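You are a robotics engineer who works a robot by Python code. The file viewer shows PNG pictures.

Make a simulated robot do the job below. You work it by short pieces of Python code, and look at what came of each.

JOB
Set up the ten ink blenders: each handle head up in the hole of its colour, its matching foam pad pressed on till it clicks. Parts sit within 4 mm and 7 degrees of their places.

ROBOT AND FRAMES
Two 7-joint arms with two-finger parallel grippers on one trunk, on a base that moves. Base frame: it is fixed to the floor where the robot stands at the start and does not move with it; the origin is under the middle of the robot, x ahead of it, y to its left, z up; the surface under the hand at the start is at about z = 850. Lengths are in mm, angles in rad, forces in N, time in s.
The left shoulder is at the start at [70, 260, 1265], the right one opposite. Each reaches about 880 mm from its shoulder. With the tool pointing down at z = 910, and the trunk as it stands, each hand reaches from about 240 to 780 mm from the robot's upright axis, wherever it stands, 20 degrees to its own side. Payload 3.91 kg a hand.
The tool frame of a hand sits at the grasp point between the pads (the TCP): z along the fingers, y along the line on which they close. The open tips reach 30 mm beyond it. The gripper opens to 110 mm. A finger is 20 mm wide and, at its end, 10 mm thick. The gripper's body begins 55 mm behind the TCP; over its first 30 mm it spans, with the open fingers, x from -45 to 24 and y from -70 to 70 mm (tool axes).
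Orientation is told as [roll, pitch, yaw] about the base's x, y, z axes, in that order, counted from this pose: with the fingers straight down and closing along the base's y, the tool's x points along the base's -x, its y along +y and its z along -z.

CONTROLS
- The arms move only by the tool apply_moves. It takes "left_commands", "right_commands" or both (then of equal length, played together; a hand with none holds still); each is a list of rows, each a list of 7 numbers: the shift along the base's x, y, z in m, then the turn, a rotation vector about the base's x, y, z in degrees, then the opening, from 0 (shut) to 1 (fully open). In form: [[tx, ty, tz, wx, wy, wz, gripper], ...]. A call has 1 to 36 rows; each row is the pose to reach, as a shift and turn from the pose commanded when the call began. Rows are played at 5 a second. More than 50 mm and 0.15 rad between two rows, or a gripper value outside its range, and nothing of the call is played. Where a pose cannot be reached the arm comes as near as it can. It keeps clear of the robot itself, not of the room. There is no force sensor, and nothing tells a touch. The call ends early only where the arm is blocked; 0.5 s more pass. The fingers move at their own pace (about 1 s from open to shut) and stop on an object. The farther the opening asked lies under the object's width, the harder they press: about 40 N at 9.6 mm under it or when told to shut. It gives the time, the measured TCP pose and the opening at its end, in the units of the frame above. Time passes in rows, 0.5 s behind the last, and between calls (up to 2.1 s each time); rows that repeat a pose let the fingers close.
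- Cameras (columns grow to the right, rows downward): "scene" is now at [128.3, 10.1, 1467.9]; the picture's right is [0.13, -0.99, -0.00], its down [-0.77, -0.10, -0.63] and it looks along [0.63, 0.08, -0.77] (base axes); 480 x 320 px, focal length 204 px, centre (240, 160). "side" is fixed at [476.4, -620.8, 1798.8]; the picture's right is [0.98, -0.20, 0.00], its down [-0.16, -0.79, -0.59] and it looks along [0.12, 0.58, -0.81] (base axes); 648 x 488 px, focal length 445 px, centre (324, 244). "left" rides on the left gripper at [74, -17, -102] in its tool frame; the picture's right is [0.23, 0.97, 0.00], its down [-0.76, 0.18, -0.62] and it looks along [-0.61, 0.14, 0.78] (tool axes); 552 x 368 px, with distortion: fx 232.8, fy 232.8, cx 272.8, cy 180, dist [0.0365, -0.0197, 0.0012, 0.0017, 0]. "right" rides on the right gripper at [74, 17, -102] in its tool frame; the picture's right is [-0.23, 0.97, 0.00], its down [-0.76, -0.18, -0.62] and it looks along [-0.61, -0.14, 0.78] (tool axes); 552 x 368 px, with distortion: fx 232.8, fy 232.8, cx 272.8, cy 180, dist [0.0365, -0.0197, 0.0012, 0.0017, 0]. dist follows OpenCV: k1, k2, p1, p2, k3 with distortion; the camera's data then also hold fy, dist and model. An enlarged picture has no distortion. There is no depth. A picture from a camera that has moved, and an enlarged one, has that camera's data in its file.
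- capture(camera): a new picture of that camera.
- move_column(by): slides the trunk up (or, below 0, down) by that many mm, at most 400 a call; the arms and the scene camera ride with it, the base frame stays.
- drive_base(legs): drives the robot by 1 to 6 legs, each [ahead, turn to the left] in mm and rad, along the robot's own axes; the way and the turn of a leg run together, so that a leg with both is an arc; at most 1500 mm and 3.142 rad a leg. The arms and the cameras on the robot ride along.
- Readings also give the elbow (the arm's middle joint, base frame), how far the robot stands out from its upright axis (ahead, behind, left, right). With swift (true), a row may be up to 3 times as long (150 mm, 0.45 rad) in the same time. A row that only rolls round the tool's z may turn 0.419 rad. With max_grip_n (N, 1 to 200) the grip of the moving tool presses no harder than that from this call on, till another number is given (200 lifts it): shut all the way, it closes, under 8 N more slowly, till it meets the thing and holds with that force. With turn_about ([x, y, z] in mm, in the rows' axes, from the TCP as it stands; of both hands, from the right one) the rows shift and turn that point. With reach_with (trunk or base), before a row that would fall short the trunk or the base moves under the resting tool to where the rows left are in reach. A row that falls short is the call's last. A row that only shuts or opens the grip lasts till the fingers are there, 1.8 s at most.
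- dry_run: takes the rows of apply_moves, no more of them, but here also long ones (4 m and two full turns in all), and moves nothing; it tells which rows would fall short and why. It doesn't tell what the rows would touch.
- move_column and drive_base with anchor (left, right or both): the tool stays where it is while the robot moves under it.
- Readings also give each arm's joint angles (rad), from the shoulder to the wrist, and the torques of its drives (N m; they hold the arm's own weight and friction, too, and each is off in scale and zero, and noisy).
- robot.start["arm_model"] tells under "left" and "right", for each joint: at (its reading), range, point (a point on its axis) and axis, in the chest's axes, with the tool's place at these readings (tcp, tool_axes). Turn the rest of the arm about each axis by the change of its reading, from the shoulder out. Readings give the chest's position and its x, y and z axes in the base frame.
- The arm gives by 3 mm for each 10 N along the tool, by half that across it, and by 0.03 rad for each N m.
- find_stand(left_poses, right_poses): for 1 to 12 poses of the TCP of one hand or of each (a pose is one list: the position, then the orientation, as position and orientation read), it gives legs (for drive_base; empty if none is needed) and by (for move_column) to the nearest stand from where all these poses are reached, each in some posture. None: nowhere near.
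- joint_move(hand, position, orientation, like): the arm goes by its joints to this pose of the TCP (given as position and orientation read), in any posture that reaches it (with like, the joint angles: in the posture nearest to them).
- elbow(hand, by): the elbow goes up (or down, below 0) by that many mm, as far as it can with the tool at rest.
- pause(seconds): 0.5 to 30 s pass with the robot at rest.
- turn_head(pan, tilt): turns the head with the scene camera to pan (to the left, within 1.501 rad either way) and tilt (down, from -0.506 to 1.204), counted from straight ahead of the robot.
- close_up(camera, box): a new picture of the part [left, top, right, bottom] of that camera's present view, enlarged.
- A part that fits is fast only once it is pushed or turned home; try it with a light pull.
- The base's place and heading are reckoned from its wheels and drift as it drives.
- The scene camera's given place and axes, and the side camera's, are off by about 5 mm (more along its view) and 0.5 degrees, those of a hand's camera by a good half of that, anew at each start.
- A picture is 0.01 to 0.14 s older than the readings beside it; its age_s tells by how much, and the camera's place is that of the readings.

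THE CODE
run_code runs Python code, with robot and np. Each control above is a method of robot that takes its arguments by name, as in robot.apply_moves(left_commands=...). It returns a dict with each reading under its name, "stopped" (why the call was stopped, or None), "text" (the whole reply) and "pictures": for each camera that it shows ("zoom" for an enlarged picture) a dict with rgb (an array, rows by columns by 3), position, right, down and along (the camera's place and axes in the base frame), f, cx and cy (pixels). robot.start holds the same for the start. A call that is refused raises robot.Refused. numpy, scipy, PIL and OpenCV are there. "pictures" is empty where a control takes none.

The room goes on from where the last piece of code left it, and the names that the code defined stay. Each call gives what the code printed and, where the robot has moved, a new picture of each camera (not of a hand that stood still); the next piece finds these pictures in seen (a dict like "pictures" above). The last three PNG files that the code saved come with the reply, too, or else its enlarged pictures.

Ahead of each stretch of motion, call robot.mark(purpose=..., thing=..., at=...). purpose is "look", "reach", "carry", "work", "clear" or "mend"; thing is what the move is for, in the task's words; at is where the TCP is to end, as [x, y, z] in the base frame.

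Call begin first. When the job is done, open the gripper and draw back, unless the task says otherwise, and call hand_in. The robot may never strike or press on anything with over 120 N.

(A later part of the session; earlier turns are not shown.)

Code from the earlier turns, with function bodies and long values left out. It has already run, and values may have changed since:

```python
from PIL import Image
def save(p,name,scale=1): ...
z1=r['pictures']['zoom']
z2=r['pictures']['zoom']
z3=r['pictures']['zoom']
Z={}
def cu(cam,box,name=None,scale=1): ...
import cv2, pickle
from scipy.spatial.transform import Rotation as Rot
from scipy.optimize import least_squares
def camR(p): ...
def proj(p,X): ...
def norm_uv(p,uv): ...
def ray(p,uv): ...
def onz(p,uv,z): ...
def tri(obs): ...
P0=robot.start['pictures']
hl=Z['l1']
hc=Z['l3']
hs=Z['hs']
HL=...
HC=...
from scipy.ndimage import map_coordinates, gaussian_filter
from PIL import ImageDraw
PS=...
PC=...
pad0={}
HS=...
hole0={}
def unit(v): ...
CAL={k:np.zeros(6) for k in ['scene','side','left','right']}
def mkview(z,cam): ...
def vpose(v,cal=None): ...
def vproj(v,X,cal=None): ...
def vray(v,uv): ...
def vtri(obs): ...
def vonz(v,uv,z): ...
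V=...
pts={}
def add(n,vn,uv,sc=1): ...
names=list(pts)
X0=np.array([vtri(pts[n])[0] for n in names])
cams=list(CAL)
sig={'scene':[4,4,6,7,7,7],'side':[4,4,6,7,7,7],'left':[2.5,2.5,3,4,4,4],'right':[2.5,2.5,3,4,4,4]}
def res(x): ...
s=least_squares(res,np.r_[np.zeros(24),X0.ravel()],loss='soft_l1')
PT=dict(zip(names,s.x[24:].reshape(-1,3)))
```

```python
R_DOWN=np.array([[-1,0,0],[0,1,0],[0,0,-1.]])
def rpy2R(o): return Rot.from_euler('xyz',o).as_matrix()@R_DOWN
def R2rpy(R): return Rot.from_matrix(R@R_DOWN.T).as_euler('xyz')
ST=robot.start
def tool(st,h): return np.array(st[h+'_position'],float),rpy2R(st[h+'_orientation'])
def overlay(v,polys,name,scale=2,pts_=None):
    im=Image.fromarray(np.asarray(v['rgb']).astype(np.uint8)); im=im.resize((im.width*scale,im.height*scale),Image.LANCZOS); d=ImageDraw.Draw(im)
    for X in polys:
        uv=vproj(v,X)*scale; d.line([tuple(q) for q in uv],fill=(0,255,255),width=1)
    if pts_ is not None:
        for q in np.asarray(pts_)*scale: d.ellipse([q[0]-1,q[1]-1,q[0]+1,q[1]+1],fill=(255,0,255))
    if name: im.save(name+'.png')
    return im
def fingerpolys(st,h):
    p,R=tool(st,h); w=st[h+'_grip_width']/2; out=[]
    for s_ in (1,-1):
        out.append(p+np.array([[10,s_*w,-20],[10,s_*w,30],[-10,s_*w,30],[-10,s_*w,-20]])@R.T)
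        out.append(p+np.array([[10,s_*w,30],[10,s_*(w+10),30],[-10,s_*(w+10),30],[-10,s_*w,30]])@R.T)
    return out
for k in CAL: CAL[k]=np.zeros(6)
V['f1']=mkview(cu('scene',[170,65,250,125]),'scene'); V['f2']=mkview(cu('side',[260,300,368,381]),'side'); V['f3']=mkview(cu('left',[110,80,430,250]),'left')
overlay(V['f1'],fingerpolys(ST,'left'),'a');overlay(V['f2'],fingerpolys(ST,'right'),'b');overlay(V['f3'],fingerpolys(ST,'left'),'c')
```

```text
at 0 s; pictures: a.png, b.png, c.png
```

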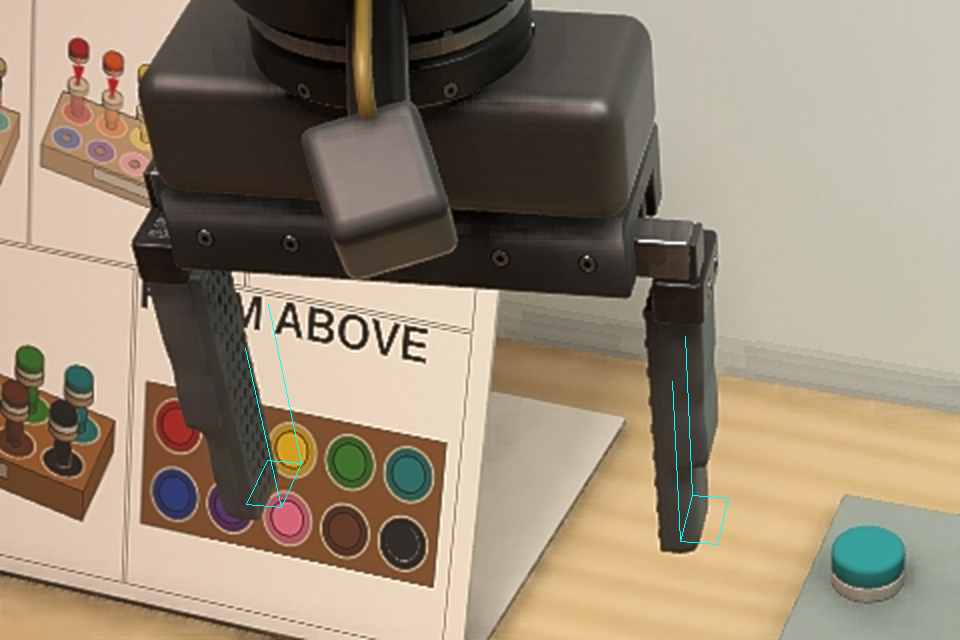

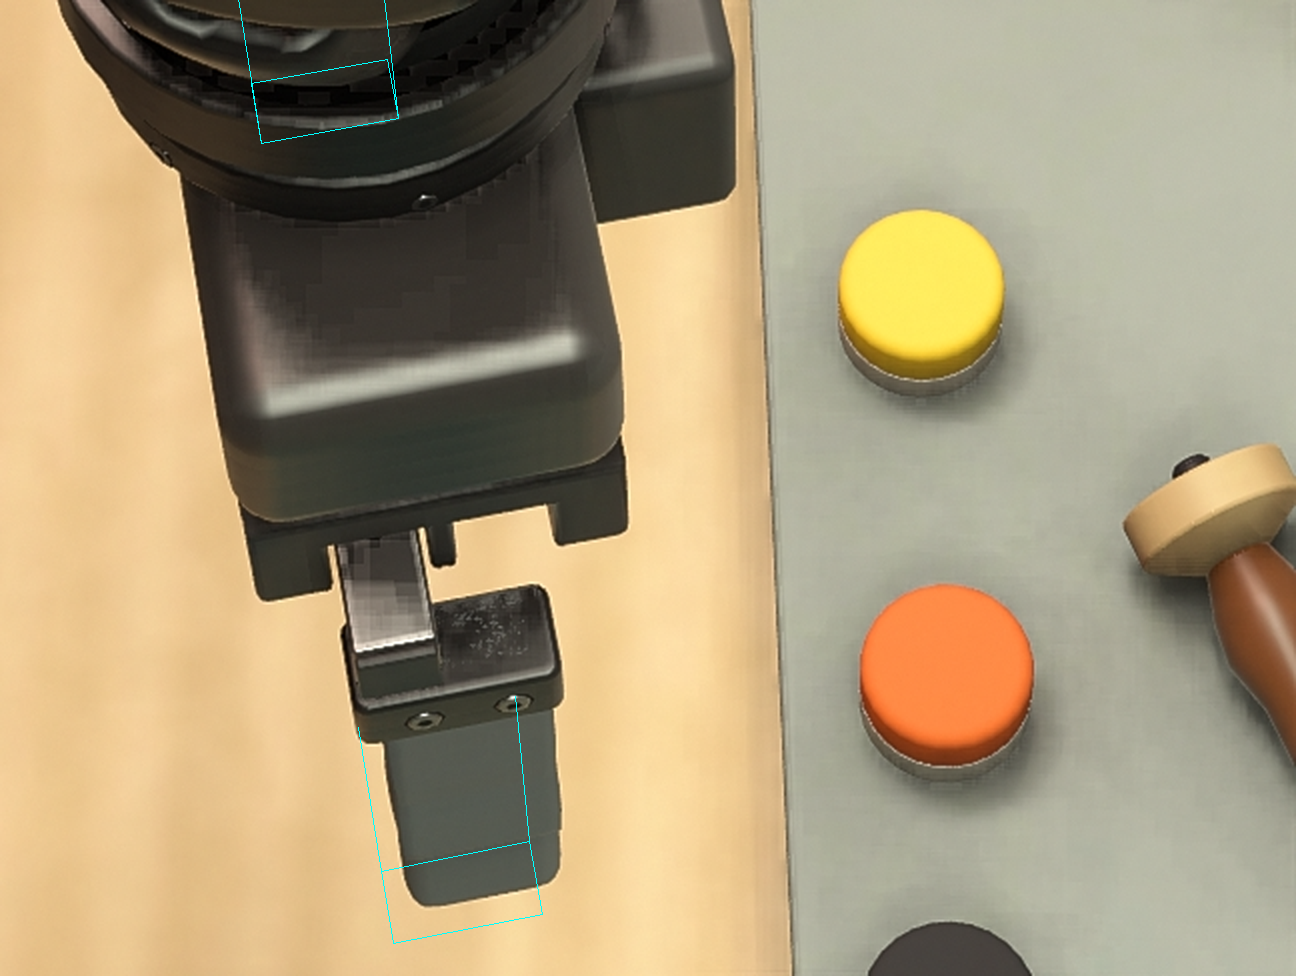

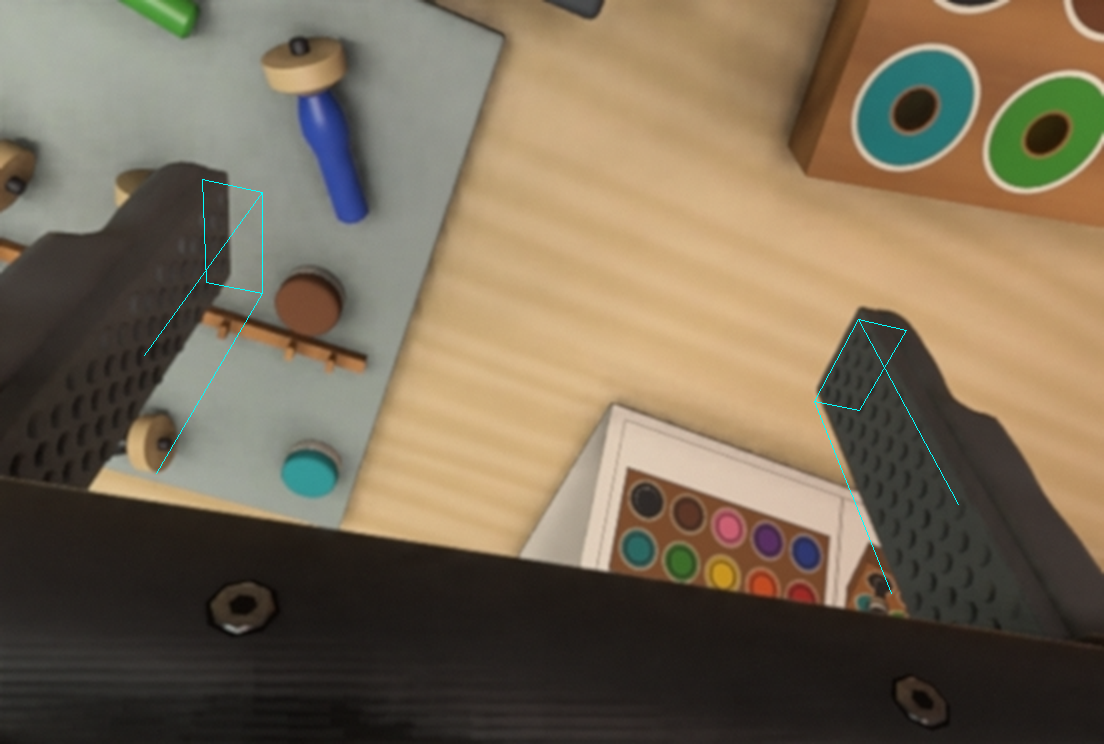

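```python
pL,RL=tool(ST,'left'); pR,RR=tool(ST,'right')
V['R']=mkview(P0['right'],'right')
known=[(V['f3'],np.array(uv)/2,pL+RL@np.array(x),1.0) for uv,x in [((227,173),(10,-55.5,30)),((230,272),(-10,-55.5,30)),((862,307),(10,55.5,30)),((816,388),(-10,55.5,30))]]
known+=[(V['f1'],np.array((662,551))/2,pL+RL@np.array((10,-55.5,30)),1.0),(V['f1'],np.array((259,519))/2,pL+RL@np.array((10,55.5,30)),1.5),(V['f2'],np.array((487,896))/2,pR+RR@np.array((0,-62,30)),1.5)]
known+=[(V['r1'],np.array((918,93))/2,pR+RR@np.array((10,55.5,30)),1.0),(V['r1'],np.array((914,250))/2,pR+RR@np.array((-10,55.5,30)),1.0)]
known+=[(V['R'],np.array((185,147)),pR+RR@np.array((10,-55.5,30)),1.0),(V['R'],np.array((197,170)),pR+RR@np.array((-10,-55.5,30)),1.0)]
def res(x):
    cal={c:x[6*i:6*i+6] for i,c in enumerate(cams)}; X=x[24:].reshape(-1,3); r=[]
    for n,Xi,Xo in zip(names,X,X0):
        for v,uv in pts[n]: r+=list((vproj(v,Xi,cal)[0]-uv)/v['f']*np.linalg.norm(Xo-v['p0'])/0.5)
    for v,uv,Xk,sg in known: r+=list((vproj(v,Xk,cal)[0]-uv)/v['f']*np.linalg.norm(Xk-v['p0'])/sg)
    for c in cams: r+=list(cal[c]/sig[c])
    hz=np.array([Xi[2] for n,Xi in zip(names,X) if n[0]=='h' and n[1]!='b' or n in('hblue','hblack','hbrown')]); r+=list((hz-hz.mean())/0.2)
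    pz=np.array([Xi[2] for n,Xi in zip(names,X) if n[0]=='p']); r+=list((pz-pz.mean())/0.2)
    return np.array(r)
s=least_squares(res,np.r_[np.zeros(24),X0.ravel()])
for i,c in enumerate(cams): CAL[c]=s.x[6*i:6*i+6]; print(c,CAL[c])
PT=dict(zip(names,s.x[24:].reshape(-1,3)))
for n in names: print(n,PT[n],vtri(pts[n])[1])
for v,uv,Xk,sg in known: print(v['cam'],(vproj(v,Xk)[0]-uv)/v['f']*np.linalg.norm(Xk-v['p0']))
```

```text
scene [ 2.39 -6.07 -3.31 -6.55  4.76  4.79]
side [ -4.15  -1.25 -11.17  -1.76   2.82   0.52]
left [ 2.53  2.13  7.21  2.83 -1.15  1.29]
right [-1.58  0.44  3.99 -1.59  5.95 -3.11]
hblack [535.69 302.86 888.81] [0.24 0.31 0.07]
hbrown [532.3  360.57 888.83] [0.27 0.32 0.05]
hpink [529.13 418.25 888.83] [0.1  0.12 0.12]
hpurple [525.72 475.7  888.81] [0.13 0.09 0.04]
hteal [597.3  306.23 888.88] [0.1  0.05 0.07]
hgreen [594.04 363.96 888.81] [0.12 0.12 0.01]
hyellow [590.76 421.61 888.83] [0.12 0.05 0.09]
horange [587.49 479.02 888.8 ] [0.14 0.2  0.33]
hred [584.18 536.75 888.8 ] [0.09 0.04 0.08]
hblue [522.35 533.35 888.81] [0.29 0.29]
pteal [871.3   71.32 874.69] [0.12 0.12]
pbrown [755.73  66.38 874.59] [0.18 0.42 0.55]
pgreen [797.31 -92.37 874.55] [0.54 0.54]
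pred [ 714.95 -184.86  874.67] [0.39 0.22 0.56 0.23]
pyellow [ 594.26 -183.04  874.57] [0.44 0.44]
porange [ 581.34 -258.39  874.59] [0.72 0.19 0.62]
pblack [ 567.75 -320.24  874.61] [0.29 0.13 0.2 ]
ppink [ 791.73 -287.97  874.65] [0.39 0.39]
ppurple [ 833.67 -306.75  874.58] [0.03 0.03]
pblue [ 688.09 -369.67  874.6 ] [0.13 0.15 0.28]
sgreen [605.21 -56.01 876.65] [0.46 0.43 0.26]
sblue [631.44  59.75 876.4 ] [0.34 0.11 0.64 0.25]
sorange [702.59  -1.   876.26] [0.36 0.2  0.34]
syellow [721.08 -59.76 875.85] [0.25 0.25]
mat2 [ 523.98 -429.49  859.42] [0.02 0.02]
hc1 [504.25 266.94 888.77] [0.43 0.13 0.44]
hc2 [632.92 274.46 888.77] [0.3  0.31 0.08]
hc3 [615.41 571.68 888.74] [0.19 0.19 0.11]
hb2 [632.93 274.1  852.08] [0.55 0.37 0.4 ]
hb1 [504.21 267.28 852.88] [0.71 0.71]
left [ 0.49 -0.65]
left [0.43 1.05]
left [-0.07 -0.32]
left [-0.01  0.93]
scene [-0.21  0.45]
scene [0.46 0.19]
side [-0.18 -2.03]
right [-0.8  -0.06]
right [-0.72  1.49]
right [-0.55 -1.22]
right [0.42 0.1 ]
at 0 s; pictures: none, as the robot has not moved
```

```python
def basis(a):
    e=np.array([0,0,1.]) if abs(a[2])<0.9 else np.array([1.,0,0]); u=unit(np.cross(a,e)); return u,np.cross(a,u)
def prof_r(prof,s):
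    return np.interp(s,prof[:,0],prof[:,1],left=-5,right=-5)
def sil_points(v,p,a,prof,step=1.5,nphi=48,rims=None):
    """silhouette samples of a body of revolution: (k,t,u)"""
    R,C=vpose(v); e1,e2=basis(a); out=[]
    for k in range(len(prof)-1):
        ds=prof[k+1,0]-prof[k,0]
        if ds<1.4: continue
        rp=(prof[k+1,1]-prof[k,1])/ds; n=max(1,int(ds/step))
        for t in (np.arange(n)+0.5)/n:
            s_,r_=prof[k]*(1-t)+prof[k+1]*t; w=p+s_*a-C; A,B=w@e1,w@e2; q=(rp*(a@w)-r_)/np.hypot(A,B)
            if abs(q)<1:
                for sg in(1,-1):
                    ph=np.arctan2(B,A)+sg*np.arccos(q); u=np.cos(ph)*e1+np.sin(ph)*e2
                    out.append((k,t,u,a+rp*u))
    for k in (rims if rims is not None else range(len(prof))):
        if prof[k,1]<1: continue
        n=max(12,int(nphi*prof[k,1]/16))
        for ph in np.arange(n)*2*np.pi/n:
            u=np.cos(ph)*e1+np.sin(ph)*e2; kk=min(k,len(prof)-2); out.append((kk,float(k-kk),u,np.cross(a,u)))
    K=np.array([o[0] for o in out]);T=np.array([o[1] for o in out]);U=np.array([o[2] for o in out]);TG=np.array([o[3] for o in out])
    X=body_pts(p,a,prof,K,T,U); d=unit(X-C); N=unit(np.cross(d,TG))
    tt=np.r_[np.arange(-90,-4,0.5),np.arange(-4,4,0.1),np.arange(4,90,0.5)]
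    def hit(Y):
        Q=Y[:,None,:]+unit(Y-C)[:,None,:]*tt[None,:,None]-p; s_=Q@a; rr=np.sqrt(np.maximum((Q*Q).sum(-1)-s_**2,0))
        return (rr<prof_r(prof,s_)).any(1)
    h1=hit(X+0.35*N);h2=hit(X-0.35*N); ok=h1!=h2; N[h1]*=-1
    h3=hit(X+1.5*N); ok&=~h3
    return K[ok],T[ok],U[ok],N[ok]
def body_pts(p,a,prof,K,T,U):
    sr=prof[K]*(1-T)[:,None]+prof[K+1]*T[:,None]; u=unit(U-np.outer(U@a,a))
    return p+sr[:,:1]*a+sr[:,1:]*u
def sample(v,uv):
    sh=uv.shape[:-1]; q=uv.reshape(-1,2)-0.5
    return np.stack([map_coordinates(v['img'][...,c],[q[:,1],q[:,0]],order=1,mode='nearest') for c in range(3)],-1).reshape(*sh,3)
def find_edges(v,X,N,wmm,thr=5):
    uv=vproj(v,X); n2=vproj(v,X+0.1*N)-uv; sc=np.linalg.norm(n2,axis=1)*10; n2=unit(n2)
    W=max(2.0,wmm*np.median(sc)); ts=np.arange(-W-1,W+1.01,0.25)
    S=sample(v,uv[:,None,:]+n2[:,None,:]*ts[None,:,None])
    L=np.sqrt(S+5); 
    D=(L[:,6:]-L[:,:-6])*20/1.5; Dm=D.mean(-1,keepdims=True); G=np.sqrt(((D-Dm)**2).sum(-1)*3+3*Dm[...,0]**2*0.6); tc=ts[3:-3]
    Gw=G*np.exp(-0.35*(tc/W)**2); i=np.clip(Gw.argmax(1),0,len(tc)-1); ar=np.arange(len(X))
    # centroid of the peak, on linear values
    D2=np.linalg.norm(S[:,6:]-S[:,:-6],axis=-1); off=np.zeros(len(X))
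    for j in ar:
        lo,hi=max(0,i[j]-6),min(len(tc),i[j]+7); g=D2[j,lo:hi]; g=np.maximum(g-0.6*g.max(),0)+1e-9; off[j]=(g*tc[lo:hi]).sum()/g.sum()
    H,Wd=v['img'].shape[:2]; m=uv+n2*off[:,None]
    ok=(G[ar,i]>thr)&(i>0)&(i<len(tc)-1)&(m[:,0]>3)&(m[:,1]>3)&(m[:,0]<Wd-3)&(m[:,1]<H-3)
    cin=sample(v,m-n2*3); cout=sample(v,m+n2*3)
    return m,n2,sc,ok,cin,cout
def ax(az,el): return np.array([np.cos(az)*np.cos(el),np.sin(az)*np.cos(el),np.sin(el)])
# handle profile: s from the tip
def hprof(q):
    rs,s1,sb,rb,sn,rn,sh,rh,st,rk,sk,sm,rm=q
    return np.array([(0,rs-1),(1,rs),(s1,rs),(sb,rb),(sm,rm),(sn,rn),(sh,rh),(st,rh),(st+0.01,rk),(sk-0.8,rk),(sk,rk-0.8)])
HQ=np.array([7.5,36,46,10.5,62,7,67,17.5,77,3.5,82,54,9.7])
V['s4']=mkview(cu('side',[385,225,466,286]),'side'); V['s5']=mkview(cu('side',[335,240,416,310]),'side')
V['m3']=mkview(cu('scene',[335,125,395,190]),'scene')
HP=dict(blue=((189,64),(238,48)),green=((187,139),(198,96)),orange=((251,91),(312,88)),yellow=((277,122),(271,181)),black=((369,74),(398,123)),purple=((402,185),(338,198)),teal=((426,244),(356,246)),brown=((245,259),(277,323)),red=((292,435),(224,396)),pink=((408,409),(422,345)))
H={}
for c,(a_,b_) in HP.items():
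    A=vonz(V['z3'],a_,876.4)[0]; B=vonz(V['z3'],b_,866 if c!='orange' else 876)[0]; d=A-B
    H[c]=np.r_[B,np.arctan2(d[1],d[0]),np.arcsin(d[2]/np.linalg.norm(d))]; print(c,B,np.linalg.norm(d),np.degrees(H[c][3:]))
def draw_model(v,objs,name,scale=2):
    P=[]
    for p,a,prof in objs:
        if not inview(v,p+a*prof[-1,0]/2,-40): continue
        K,T,U,N=sil_points(v,p,a,prof); P.append(vproj(v,body_pts(p,a,prof,K,T,U)))
    return overlay(v,[],name,scale,np.vstack(P) if P else None)
def inview(v,X,m=10):
    R,p=vpose(v)
    if ((X-p)@R)[2]<20: return False
    u=vproj(v,X)[0]; h,w=v['img'].shape[:2]; return m<u[0]<w-m and m<u[1]<h-m
objs=[(H[c][:3],ax(*H[c][3:]),hprof(HQ)) for c in H]
draw_model(V['s1'],objs,'a');draw_model(V['m1'],objs,'b');draw_model(V['s2'],objs,'c');
```

```text
blue [705.53  81.63 866.  ] 77.45764069914985 [-163.94    7.72]
green [634.12  13.8  866.  ] 75.83884552653618 [-113.28    7.88]
orange [782.44 -10.35 876.  ] 80.89232824497851 [172.15   0.28]
yellow [ 694.95 -129.35  866.  ] 81.8290336322725 [69.96  7.3 ]
black [878.72 -79.42 866.  ] 77.91607394500917 [101.36   7.67]
purple [ 768.84 -168.5   866.  ] 79.46876386202217 [-2.58  7.52]
teal [ 769.99 -233.57  866.  ] 80.30852331408407 [-13.21   7.44]
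brown [ 653.92 -304.84  866.  ] 79.69150599638175 [103.07   7.5 ]
red [ 577.62 -370.28  866.  ] 80.17262137141083 [-43.33   7.45]
pink [ 803.17 -360.55  866.  ] 77.18190875646019 [-123.72    7.74]
at 0 s; pictures: a.png, b.png, c.png
```

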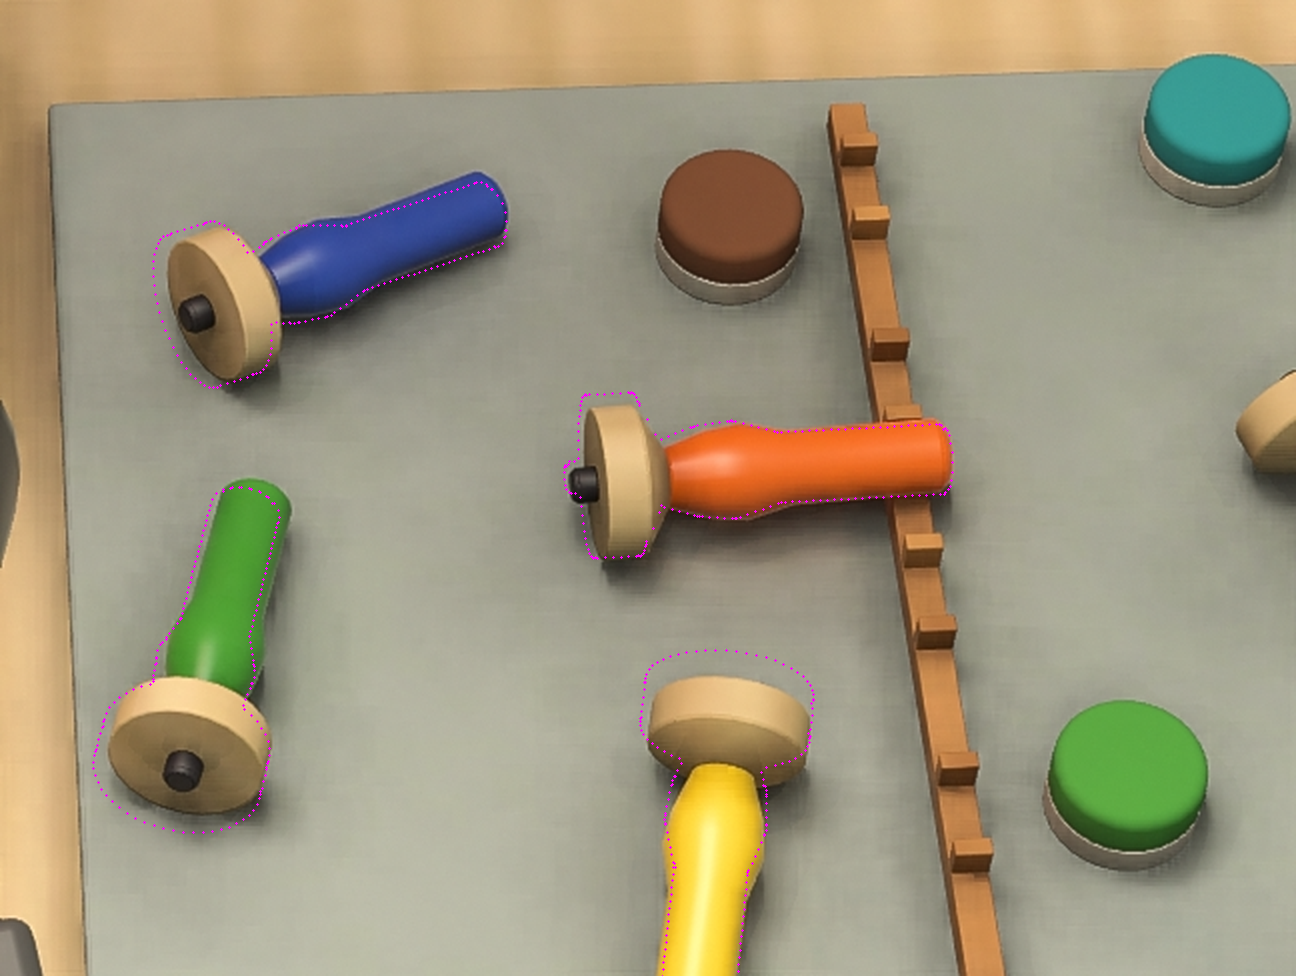

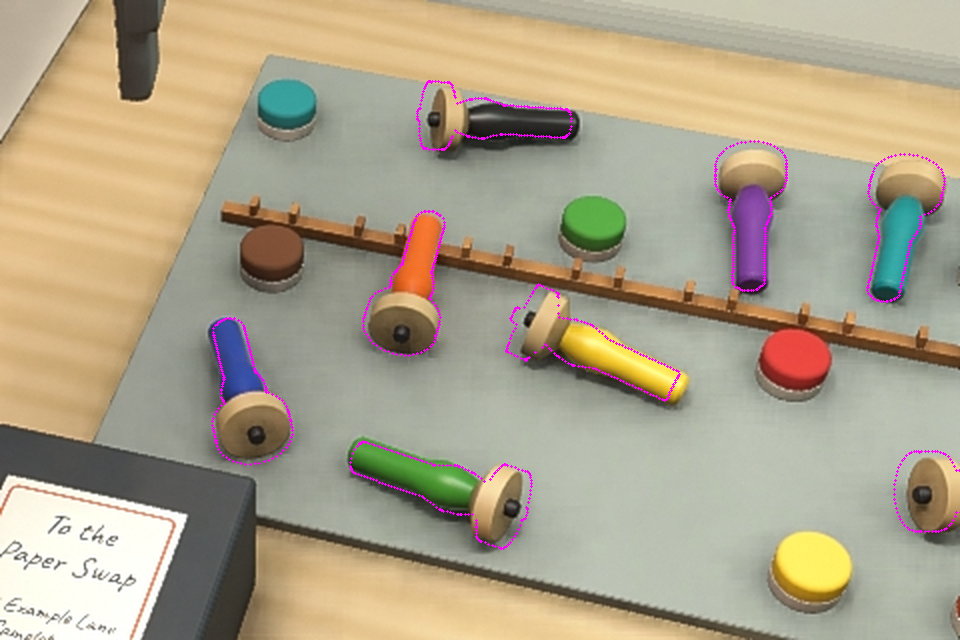

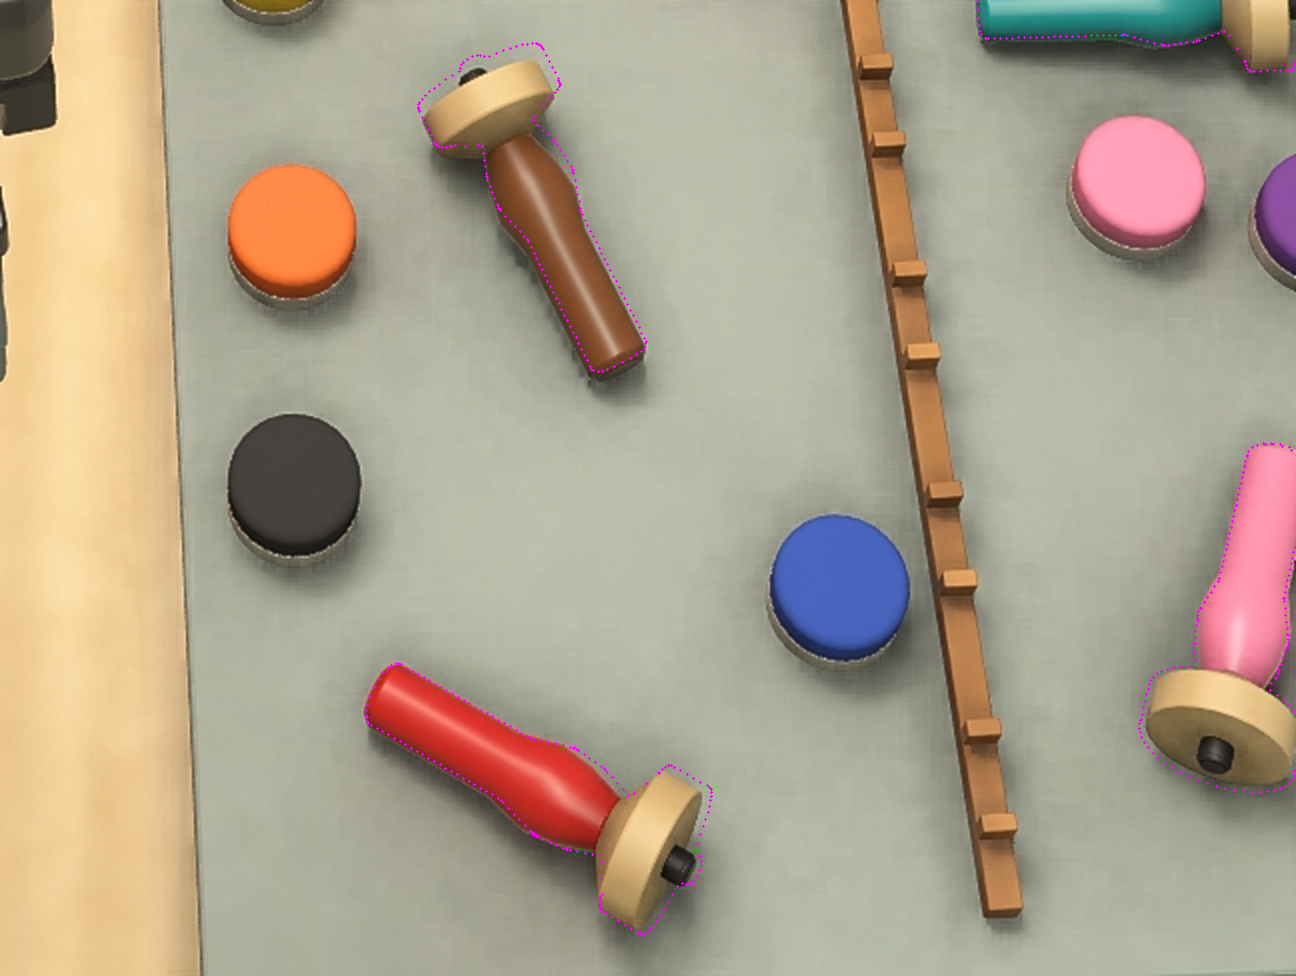

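```python
COL=['red','orange','yellow','green','teal','blue','purple','pink','brown','black']
def gn(Pm,groups,free,iters=6,verbose=False):
    """groups: (keys, fn(P)->res, robust scale or None, weight)"""
    idx={};n=0
    for k in free: idx[k]=np.arange(n,n+len(Pm[k])); n+=len(Pm[k])
    for it in range(iters):
        A=np.eye(n)*1e-6;b=np.zeros(n);cost=0
        for keys,fn,rob,wt in groups:
            ks=[k for k in keys if k in idx]
            if not ks: continue
            r=fn(Pm); 
            if len(r)==0: continue
            J=[]
            for k in ks:
                for j in range(len(Pm[k])):
                    o=Pm[k][j]; Pm[k][j]=o+1e-5; J.append((fn(Pm)-r)/1e-5); Pm[k][j]=o
            J=np.array(J).T; w=np.full(len(r),float(wt))
            if rob: w=w/(1+(r/rob)**2)**1.5
            I=np.concatenate([idx[k] for k in ks]); A[np.ix_(I,I)]+=J.T@(J*w[:,None]); b[I]+=J.T@(w*r); cost+=(w*r*r).sum()
        dx=-np.linalg.solve(A,b)
        for k in free: Pm[k]+=dx[idx[k]]
        if verbose: print(it,cost,np.abs(dx).max())
    C=np.linalg.inv(A); return {k:np.sqrt(np.diag(C)[idx[k]]) for k in free}
PM=CAL  # one parameter store; the cameras' offsets live in it
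for c in COL: PM['H'+c]=H[c].copy(); PM['P'+c]=PT['p'+c][:2].copy()
PM['HQ']=np.array([7.5,36,46,10,60.5,6.5,64.5,16.5,74,3.5,79.5,53,9.3])
PM['PQ']=np.array([874.6,16.0,9.0,1.5])   # top z, radius, foam height, edge rounding
PM['B']=np.array([*np.mean([PT['h'+c] for c in COL],0),np.arctan2(3.3,57.7)]); PM['BQ']=np.array([57.8,61.8,24.5,26.8])
def holepos(c,P=None):
    P=P or PM; i=COL.index(c); l=np.array([(0.5 if i<5 else -0.5)*P['BQ'][1],(2-i%5)*P['BQ'][0],0]); return P['B'][:3]+Rot.from_euler('z',P['B'][3]).apply(l)
def pprof(q):
    z,r,h,e=q; return np.array([(-h,r),(-e,r),(-e*0.293,r-e*0.293),(0,r-e)])
EZ=np.array([0,0,1.])
def chroma(c): return c/(c.sum(-1,keepdims=True)+15)
REF=dict(red=(200,35,35),orange=(250,115,40),yellow=(245,205,45),green=(65,150,50),teal=(30,135,135),blue=(45,70,170),purple=(115,45,140),pink=(250,140,175),brown=(110,60,35),black=(42,40,42),wood=(195,160,105))
def colok(cin,c,tol=0.09):
    ref=np.array(REF[c],float); ok=np.linalg.norm(chroma(cin)-chroma(ref),axis=-1)<tol
    if c=='black': ok&=cin.sum(-1)<270
    return ok
def edge_group(v,keys,Xfn,N,wmm,colfn=None,sig_mm=0.25,extra=None):
    X=Xfn(PM); m,n2,sc,ok,cin,cout=find_edges(v,X,N,wmm)
    if colfn is not None: ok&=colfn(cin,cout)
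    if ok.sum()<8: return None
    m,n2,sc=m[ok],n2[ok],sc[ok]
    fn=lambda P: ((vproj(v,Xfn(P)[ok],P)-m)*n2).sum(1)/sc
    mmpp=np.linalg.norm(X.mean(0)-v['p0'])/{'scene':204*5,'side':445*5}.get(v['cam'],233*3)
    sg=0.08+0.4*mmpp
    return (list(keys)+[v['cam']]+v.get('keys',[]),fn,max(0.2,wmm/4),min(1,15/ok.sum())/sg**2)
def handle_group(v,c,wmm,posefn=None,keys=None):
    posefn=posefn or (lambda P:(P['H'+c][:3],ax(*P['H'+c][3:]))); keys=keys or ['H'+c]
    p,a=posefn(PM)
    if not inview(v,p+a*40,-60): return None
    K,T,U,N=sil_points(v,p,a,hprof(PM['HQ']))
    def colfn(cin,cout): return np.where(K<5,colok(cin,c,0.11),np.where(K<8,colok(cin,'wood',0.07),colok(cin,'black')))
    return edge_group(v,keys+['HQ'],lambda P:body_pts(*posefn(P),hprof(P['HQ']),K,T,U),N,wmm,colfn)
def pad_group(v,c,wmm,posefn=None,keys=None):
    posefn=posefn or (lambda P:(np.r_[P['P'+c],P['PQ'][0]],EZ)); keys=keys or ['P'+c]
    p,a=posefn(PM)
    if not inview(v,p,-20): return None
    K,T,U,N=sil_points(v,p,a,pprof(PM['PQ']))
    return edge_group(v,keys+['PQ'],lambda P:body_pts(*posefn(P),pprof(P['PQ']),K,T,U),N,wmm,lambda ci,co:colok(ci,c,0.11)&~(colok(co,c,0.05)))
PH=np.arange(72)*2*np.pi/72; UC=np.c_[np.cos(PH),np.sin(PH),0*PH]
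def ring_group(v,c,wmm,cfn=None,keys=None):
    cfn=cfn or (lambda P:holepos(c,P)); keys=keys or ['B']
    if not inview(v,cfn(PM),-20): return None
    return edge_group(v,keys+['BQ'],lambda P:cfn(P)+UC*P['BQ'][2],UC,wmm,lambda ci,co:colok(ci,c,0.11)&(co.sum(-1)>ci.sum(-1)))
def prior(k,mu,sg): 
    mu=np.array(mu,float); sg=np.array(sg,float); return ([k],lambda P:(P[k]-mu)/sg,None,1)
def known_group(v,uv,Xk,sg): return ([v['cam']],lambda P:(vproj(v,Xk,P)[0]-uv)/v['f']*np.linalg.norm(Xk-v['p0'])/sg,None,1)
VH=['s1','s2','s3','s4','s5','m1','m2','m3','r1','r2','l2','l4']; VB=['hs','l1','l3']
sig={'scene':[4,4,6,7,7,7],'side':[4,4,6,7,7,7],'left':[2.5,2.5,3.5,4,4,4],'right':[2.5,2.5,3.5,4,4,4]}
HQ0=PM['HQ'].copy()
def base_groups(wmm):
    G=[]
    for vn in VH:
        for c in COL: G+=[handle_group(V[vn],c,wmm),pad_group(V[vn],c,wmm)]
    for vn in VB:
        for c in COL: G.append(ring_group(V[vn],c,min(wmm,1.2)))
    return [g for g in G if g]
PRI=[prior(c,np.zeros(6),sig[c]) for c in cams]+[prior('HQ',HQ0,np.full(13,2.)),prior('PQ',PM['PQ'],[5,2,2,1]),prior('BQ',PM['BQ'],[2,2,2,2])]+[known_group(*k) for k in known]
for wmm in (4,3,2):
    G=base_groups(wmm); gn(PM,G+PRI,['H'+c for c in COL]+['P'+c for c in COL]+['B'],4)
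for wmm in (1.5,1.2,1.0):
    G=base_groups(wmm); sd=gn(PM,G+PRI,list(PM),4)
for k in PM: print(k,PM[k],sd[k])
print(np.median(np.abs(np.concatenate([g[1](PM) for g in G]))))
def allobjs(): return [(PM['H'+c][:3],ax(*PM['H'+c][3:]),hprof(PM['HQ'])) for c in COL]+[(np.r_[PM['P'+c],PM['PQ'][0]],EZ,pprof(PM['PQ'])) for c in COL]
draw_model(V['s1'],allobjs(),'a');draw_model(V['m1'],allobjs(),'b');draw_model(V['r1'],allobjs(),'c');
```

```text
scene [ 5.02 -3.66 -2.73 -2.58  0.57  7.35] [0.76 0.61 0.83 0.68 0.99 0.94]
side [ -2.79   1.96 -10.64   1.4    1.98   2.82] [0.98 1.03 1.29 0.86 0.89 1.06]
left [ 2.64  1.64  6.45 -1.08 -0.98  3.84] [0.39 0.44 0.73 1.24 0.87 1.02]
right [-1.31  1.09  4.78  3.65  4.53  0.23] [0.45 0.47 0.71 1.19 1.15 0.95]
Hred [ 577.07 -370.23  866.63   -0.76    0.12] [0.61 0.56 1.01 0.   0.01]
Pred [ 715.14 -184.73] [0.62 0.43]
Horange [782.77  -7.96 874.43   3.04  -0.  ] [0.69 0.49 0.93 0.   0.01]
Porange [ 581.62 -258.21] [0.53 0.42]
Hyellow [ 692.52 -132.65  866.21    1.19    0.12] [0.6  0.39 0.88 0.   0.  ]
Pyellow [ 593.84 -182.36] [0.52 0.37]
Hgreen [637.4   15.86 866.1   -1.99   0.12] [0.57 0.36 0.88 0.   0.  ]
Pgreen [797.71 -91.5 ] [0.69 0.44]
Hteal [ 769.41 -233.86  866.43   -0.24    0.12] [0.69 0.5  0.91 0.   0.01]
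Pteal [872.27  71.72] [0.81 0.53]
Hblue [706.53  85.   865.98  -2.82   0.12] [0.65 0.42 0.88 0.   0.  ]
Pblue [ 688.31 -369.81] [0.66 0.59]
Hpurple [ 766.66 -168.9   866.31   -0.04    0.12] [0.67 0.45 0.89 0.   0.01]
Ppurple [ 833.62 -306.45] [0.77 0.6 ]
Hpink [ 802.47 -361.16  866.13   -2.16    0.13] [0.76 0.66 0.91 0.   0.01]
Ppink [ 791.96 -288.45] [0.72 0.56]
Hbrown [ 653.02 -306.81  866.06    1.8     0.12] [0.62 0.51 0.92 0.   0.01]
Pbrown [756.95  67.05] [0.69 0.45]
Hblack [879.25 -82.41 865.27   1.79   0.14] [0.84 0.55 1.   0.01 0.01]
Pblack [ 568.04 -320.24] [0.55 0.49]
HQ [ 7.67 33.46 45.89 10.1  60.27  6.22 66.33 16.32 75.27  3.75 80.57 53.28  8.67] [0.03 0.27 0.22 0.07 0.24 0.19 0.14 0.05 0.14 0.2  0.2  0.27 0.11]
PQ [874.6   15.75   8.02   0.07] [0.85 0.04 0.14 0.06]
B [560.99 421.05 889.45   0.06] [0.77 0.75 0.84 0.  ]
BQ [57.95 61.89 22.87 26.8 ] [0.09 0.1  0.04 2.  ]
0.1182473803260709
at 0 s; pictures: a.png, b.png, c.png
```

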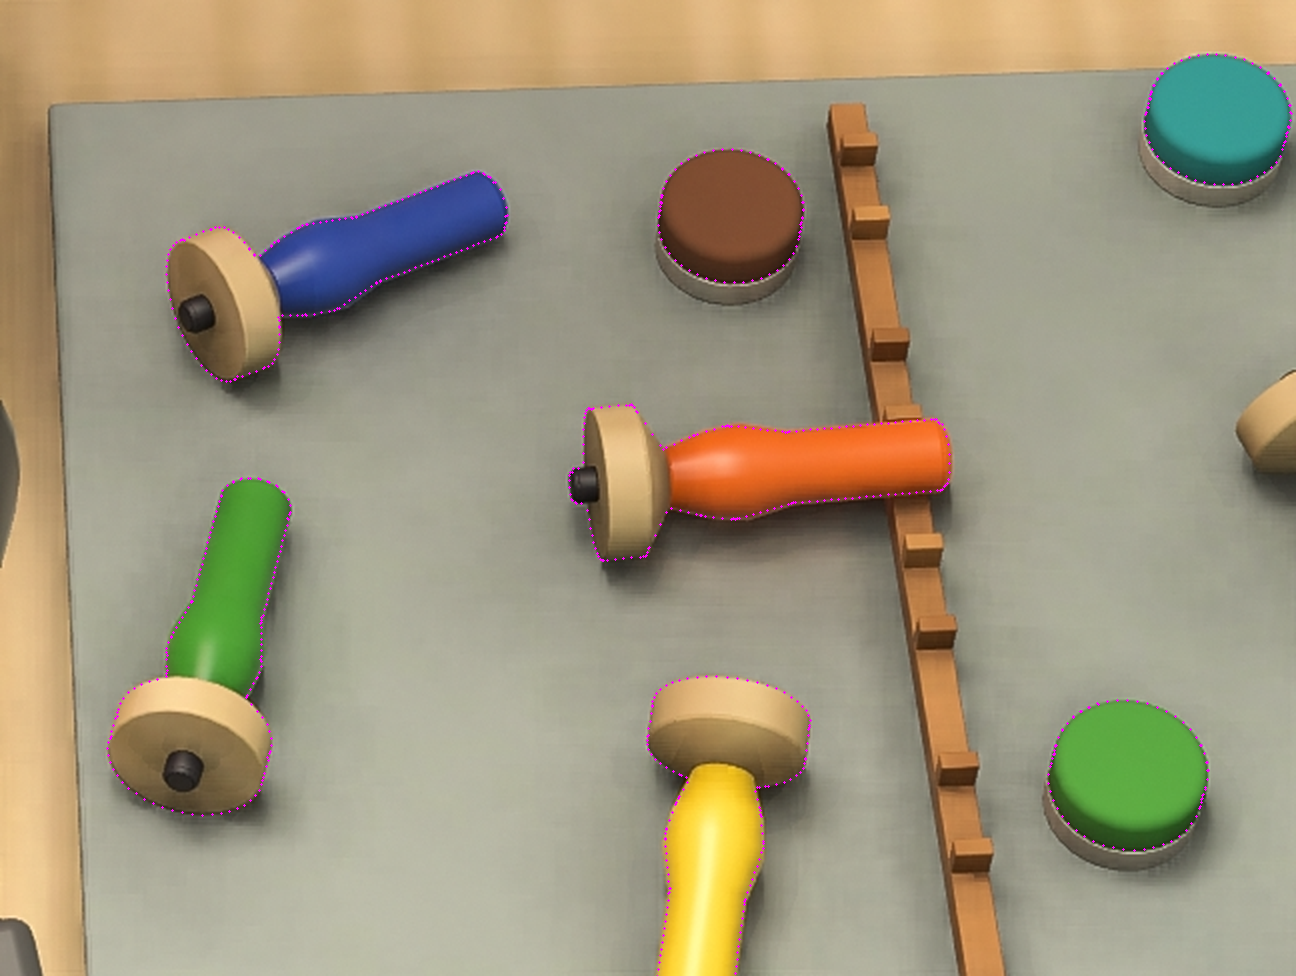

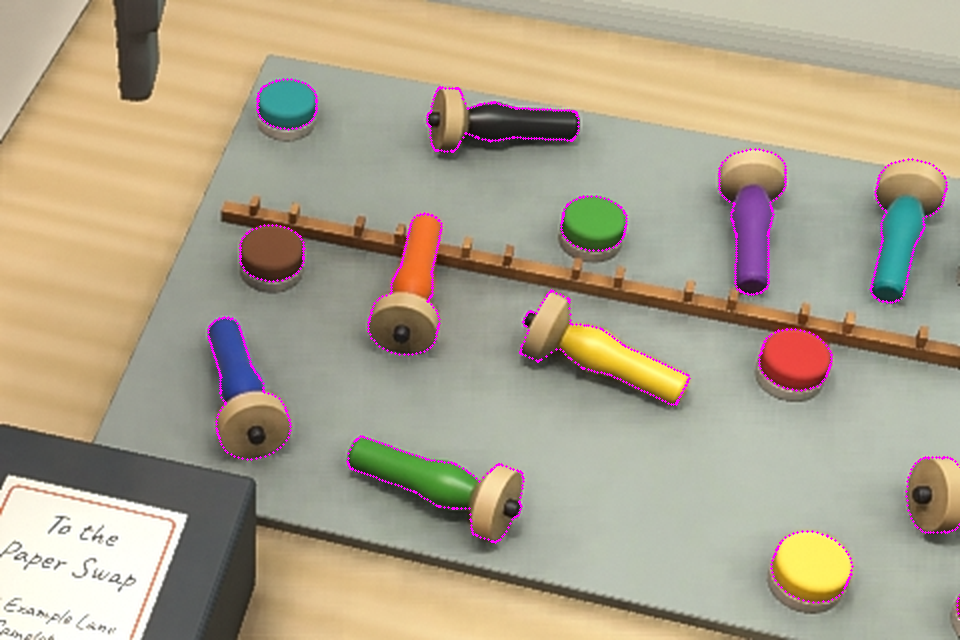

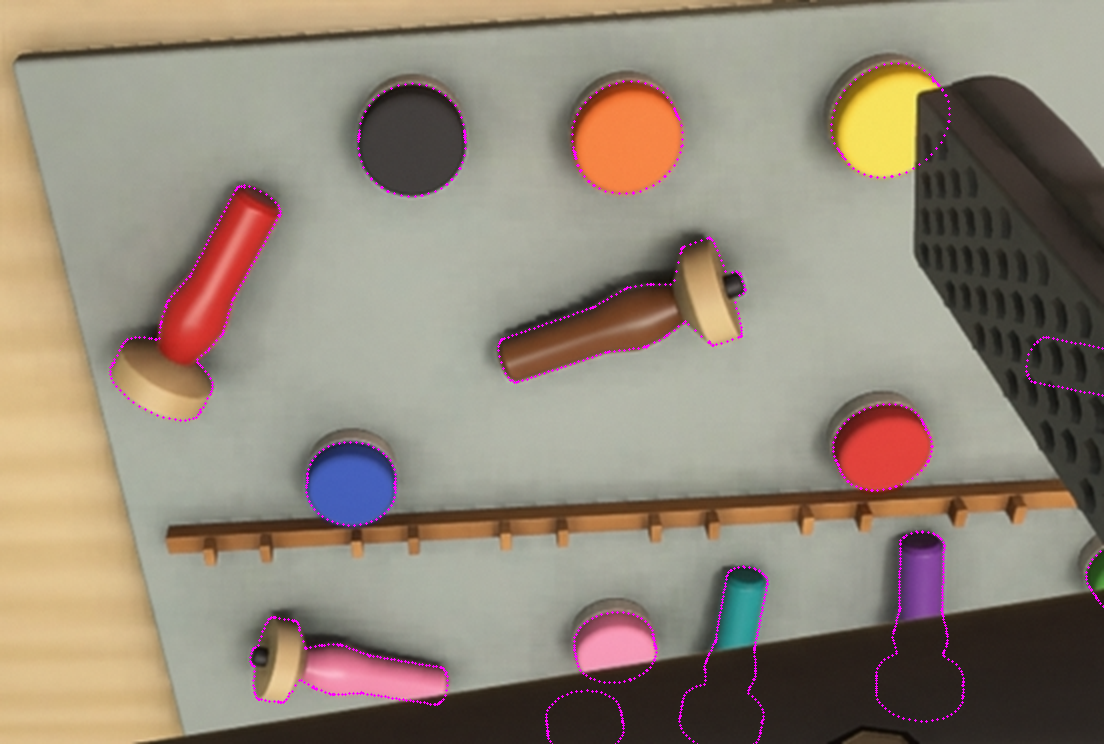

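```python
V['C']=mkview(P0['scene'],'scene');V['S']=mkview(P0['side'],'side');V['L']=mkview(P0['left'],'left')
V['b']=mkview(z2,'scene');V['bd']=mkview(z1,'scene');V['bs']=mkview(Z['c'],'side')
print('table front',vonz(V['C'],[(56,174),(240,222),(479,291)],852),vonz(V['S'],[(250,96),(220,480)],852))
print('table back',vonz(V['S'],[(455,185),(545,485)],852))
print('board',vtri([(V['bd'],(100,20)),(V['bs'],np.array((744,36))/2)]),vtri([(V['bd'],(362,297)),(V['bs'],np.array((478,962))/2)]),vtri([(V['bd'],(110,241)),(V['bs'],np.array((427,457))/2)]))
print('printer',vtri([(V['b'],(166,50)),(V['L'],(285,59))]),vtri([(V['b'],(335,87)),(V['L'],(182,17))]))
for z in (915,925): print(vonz(V['b'],[(166,50),(335,87),(103,182),(290,226),(112,231),(238,261)],z))
print(vonz(V['b'],[(290,281)],852))
print('rail',vonz(V['z3'],[(297,32),(362,443)],866))
save(P0['scene'],'a.png',3);save(P0['side'],'b.png',2)
cu('scene',[140,200,340,320],'c',2)
```

```text
table front [[ 481.62  744.82  852.  ]
 [ 382.29   39.72  852.  ]
 [ 276.18 -591.35  852.  ]] [[ 489.35  751.54  852.  ]
 [ 305.79 -447.74  852.  ]]
table back [[1036.86  196.39  852.  ]
 [ 911.12 -581.14  852.  ]]
board (array([1023.55,  618.97, 1112.82]), array([0.04, 0.04])) (array([796.84, 235.36, 853.82]), array([1.4, 1.4])) (array([878.34, 649.99, 852.26]), array([0.17, 0.17]))
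printer (array([582.49, 169.33, 928.52]), array([2.23, 2.23])) (array([569.42,  54.18, 922.58]), array([1.15, 1.15]))
[[594.37 171.21 915.  ]
 [576.32  53.92 915.  ]
 [484.51 186.78 915.  ]
 [467.41  68.18 915.  ]
 [451.04 172.73 915.  ]
 [440.23  94.87 915.  ]]
[[586.04 168.24 925.  ]
 [568.31  53.05 925.  ]
 [478.15 183.53 925.  ]
 [461.35  67.05 925.  ]
 [445.29 169.73 925.  ]
 [434.66  93.26 925.  ]]
[[465.03  69.47 852.  ]]
rail [[ 793.73   92.98  866.  ]
 [ 704.93 -444.44  866.  ]]
at 0 s; pictures: a.png, b.png, c.png
```

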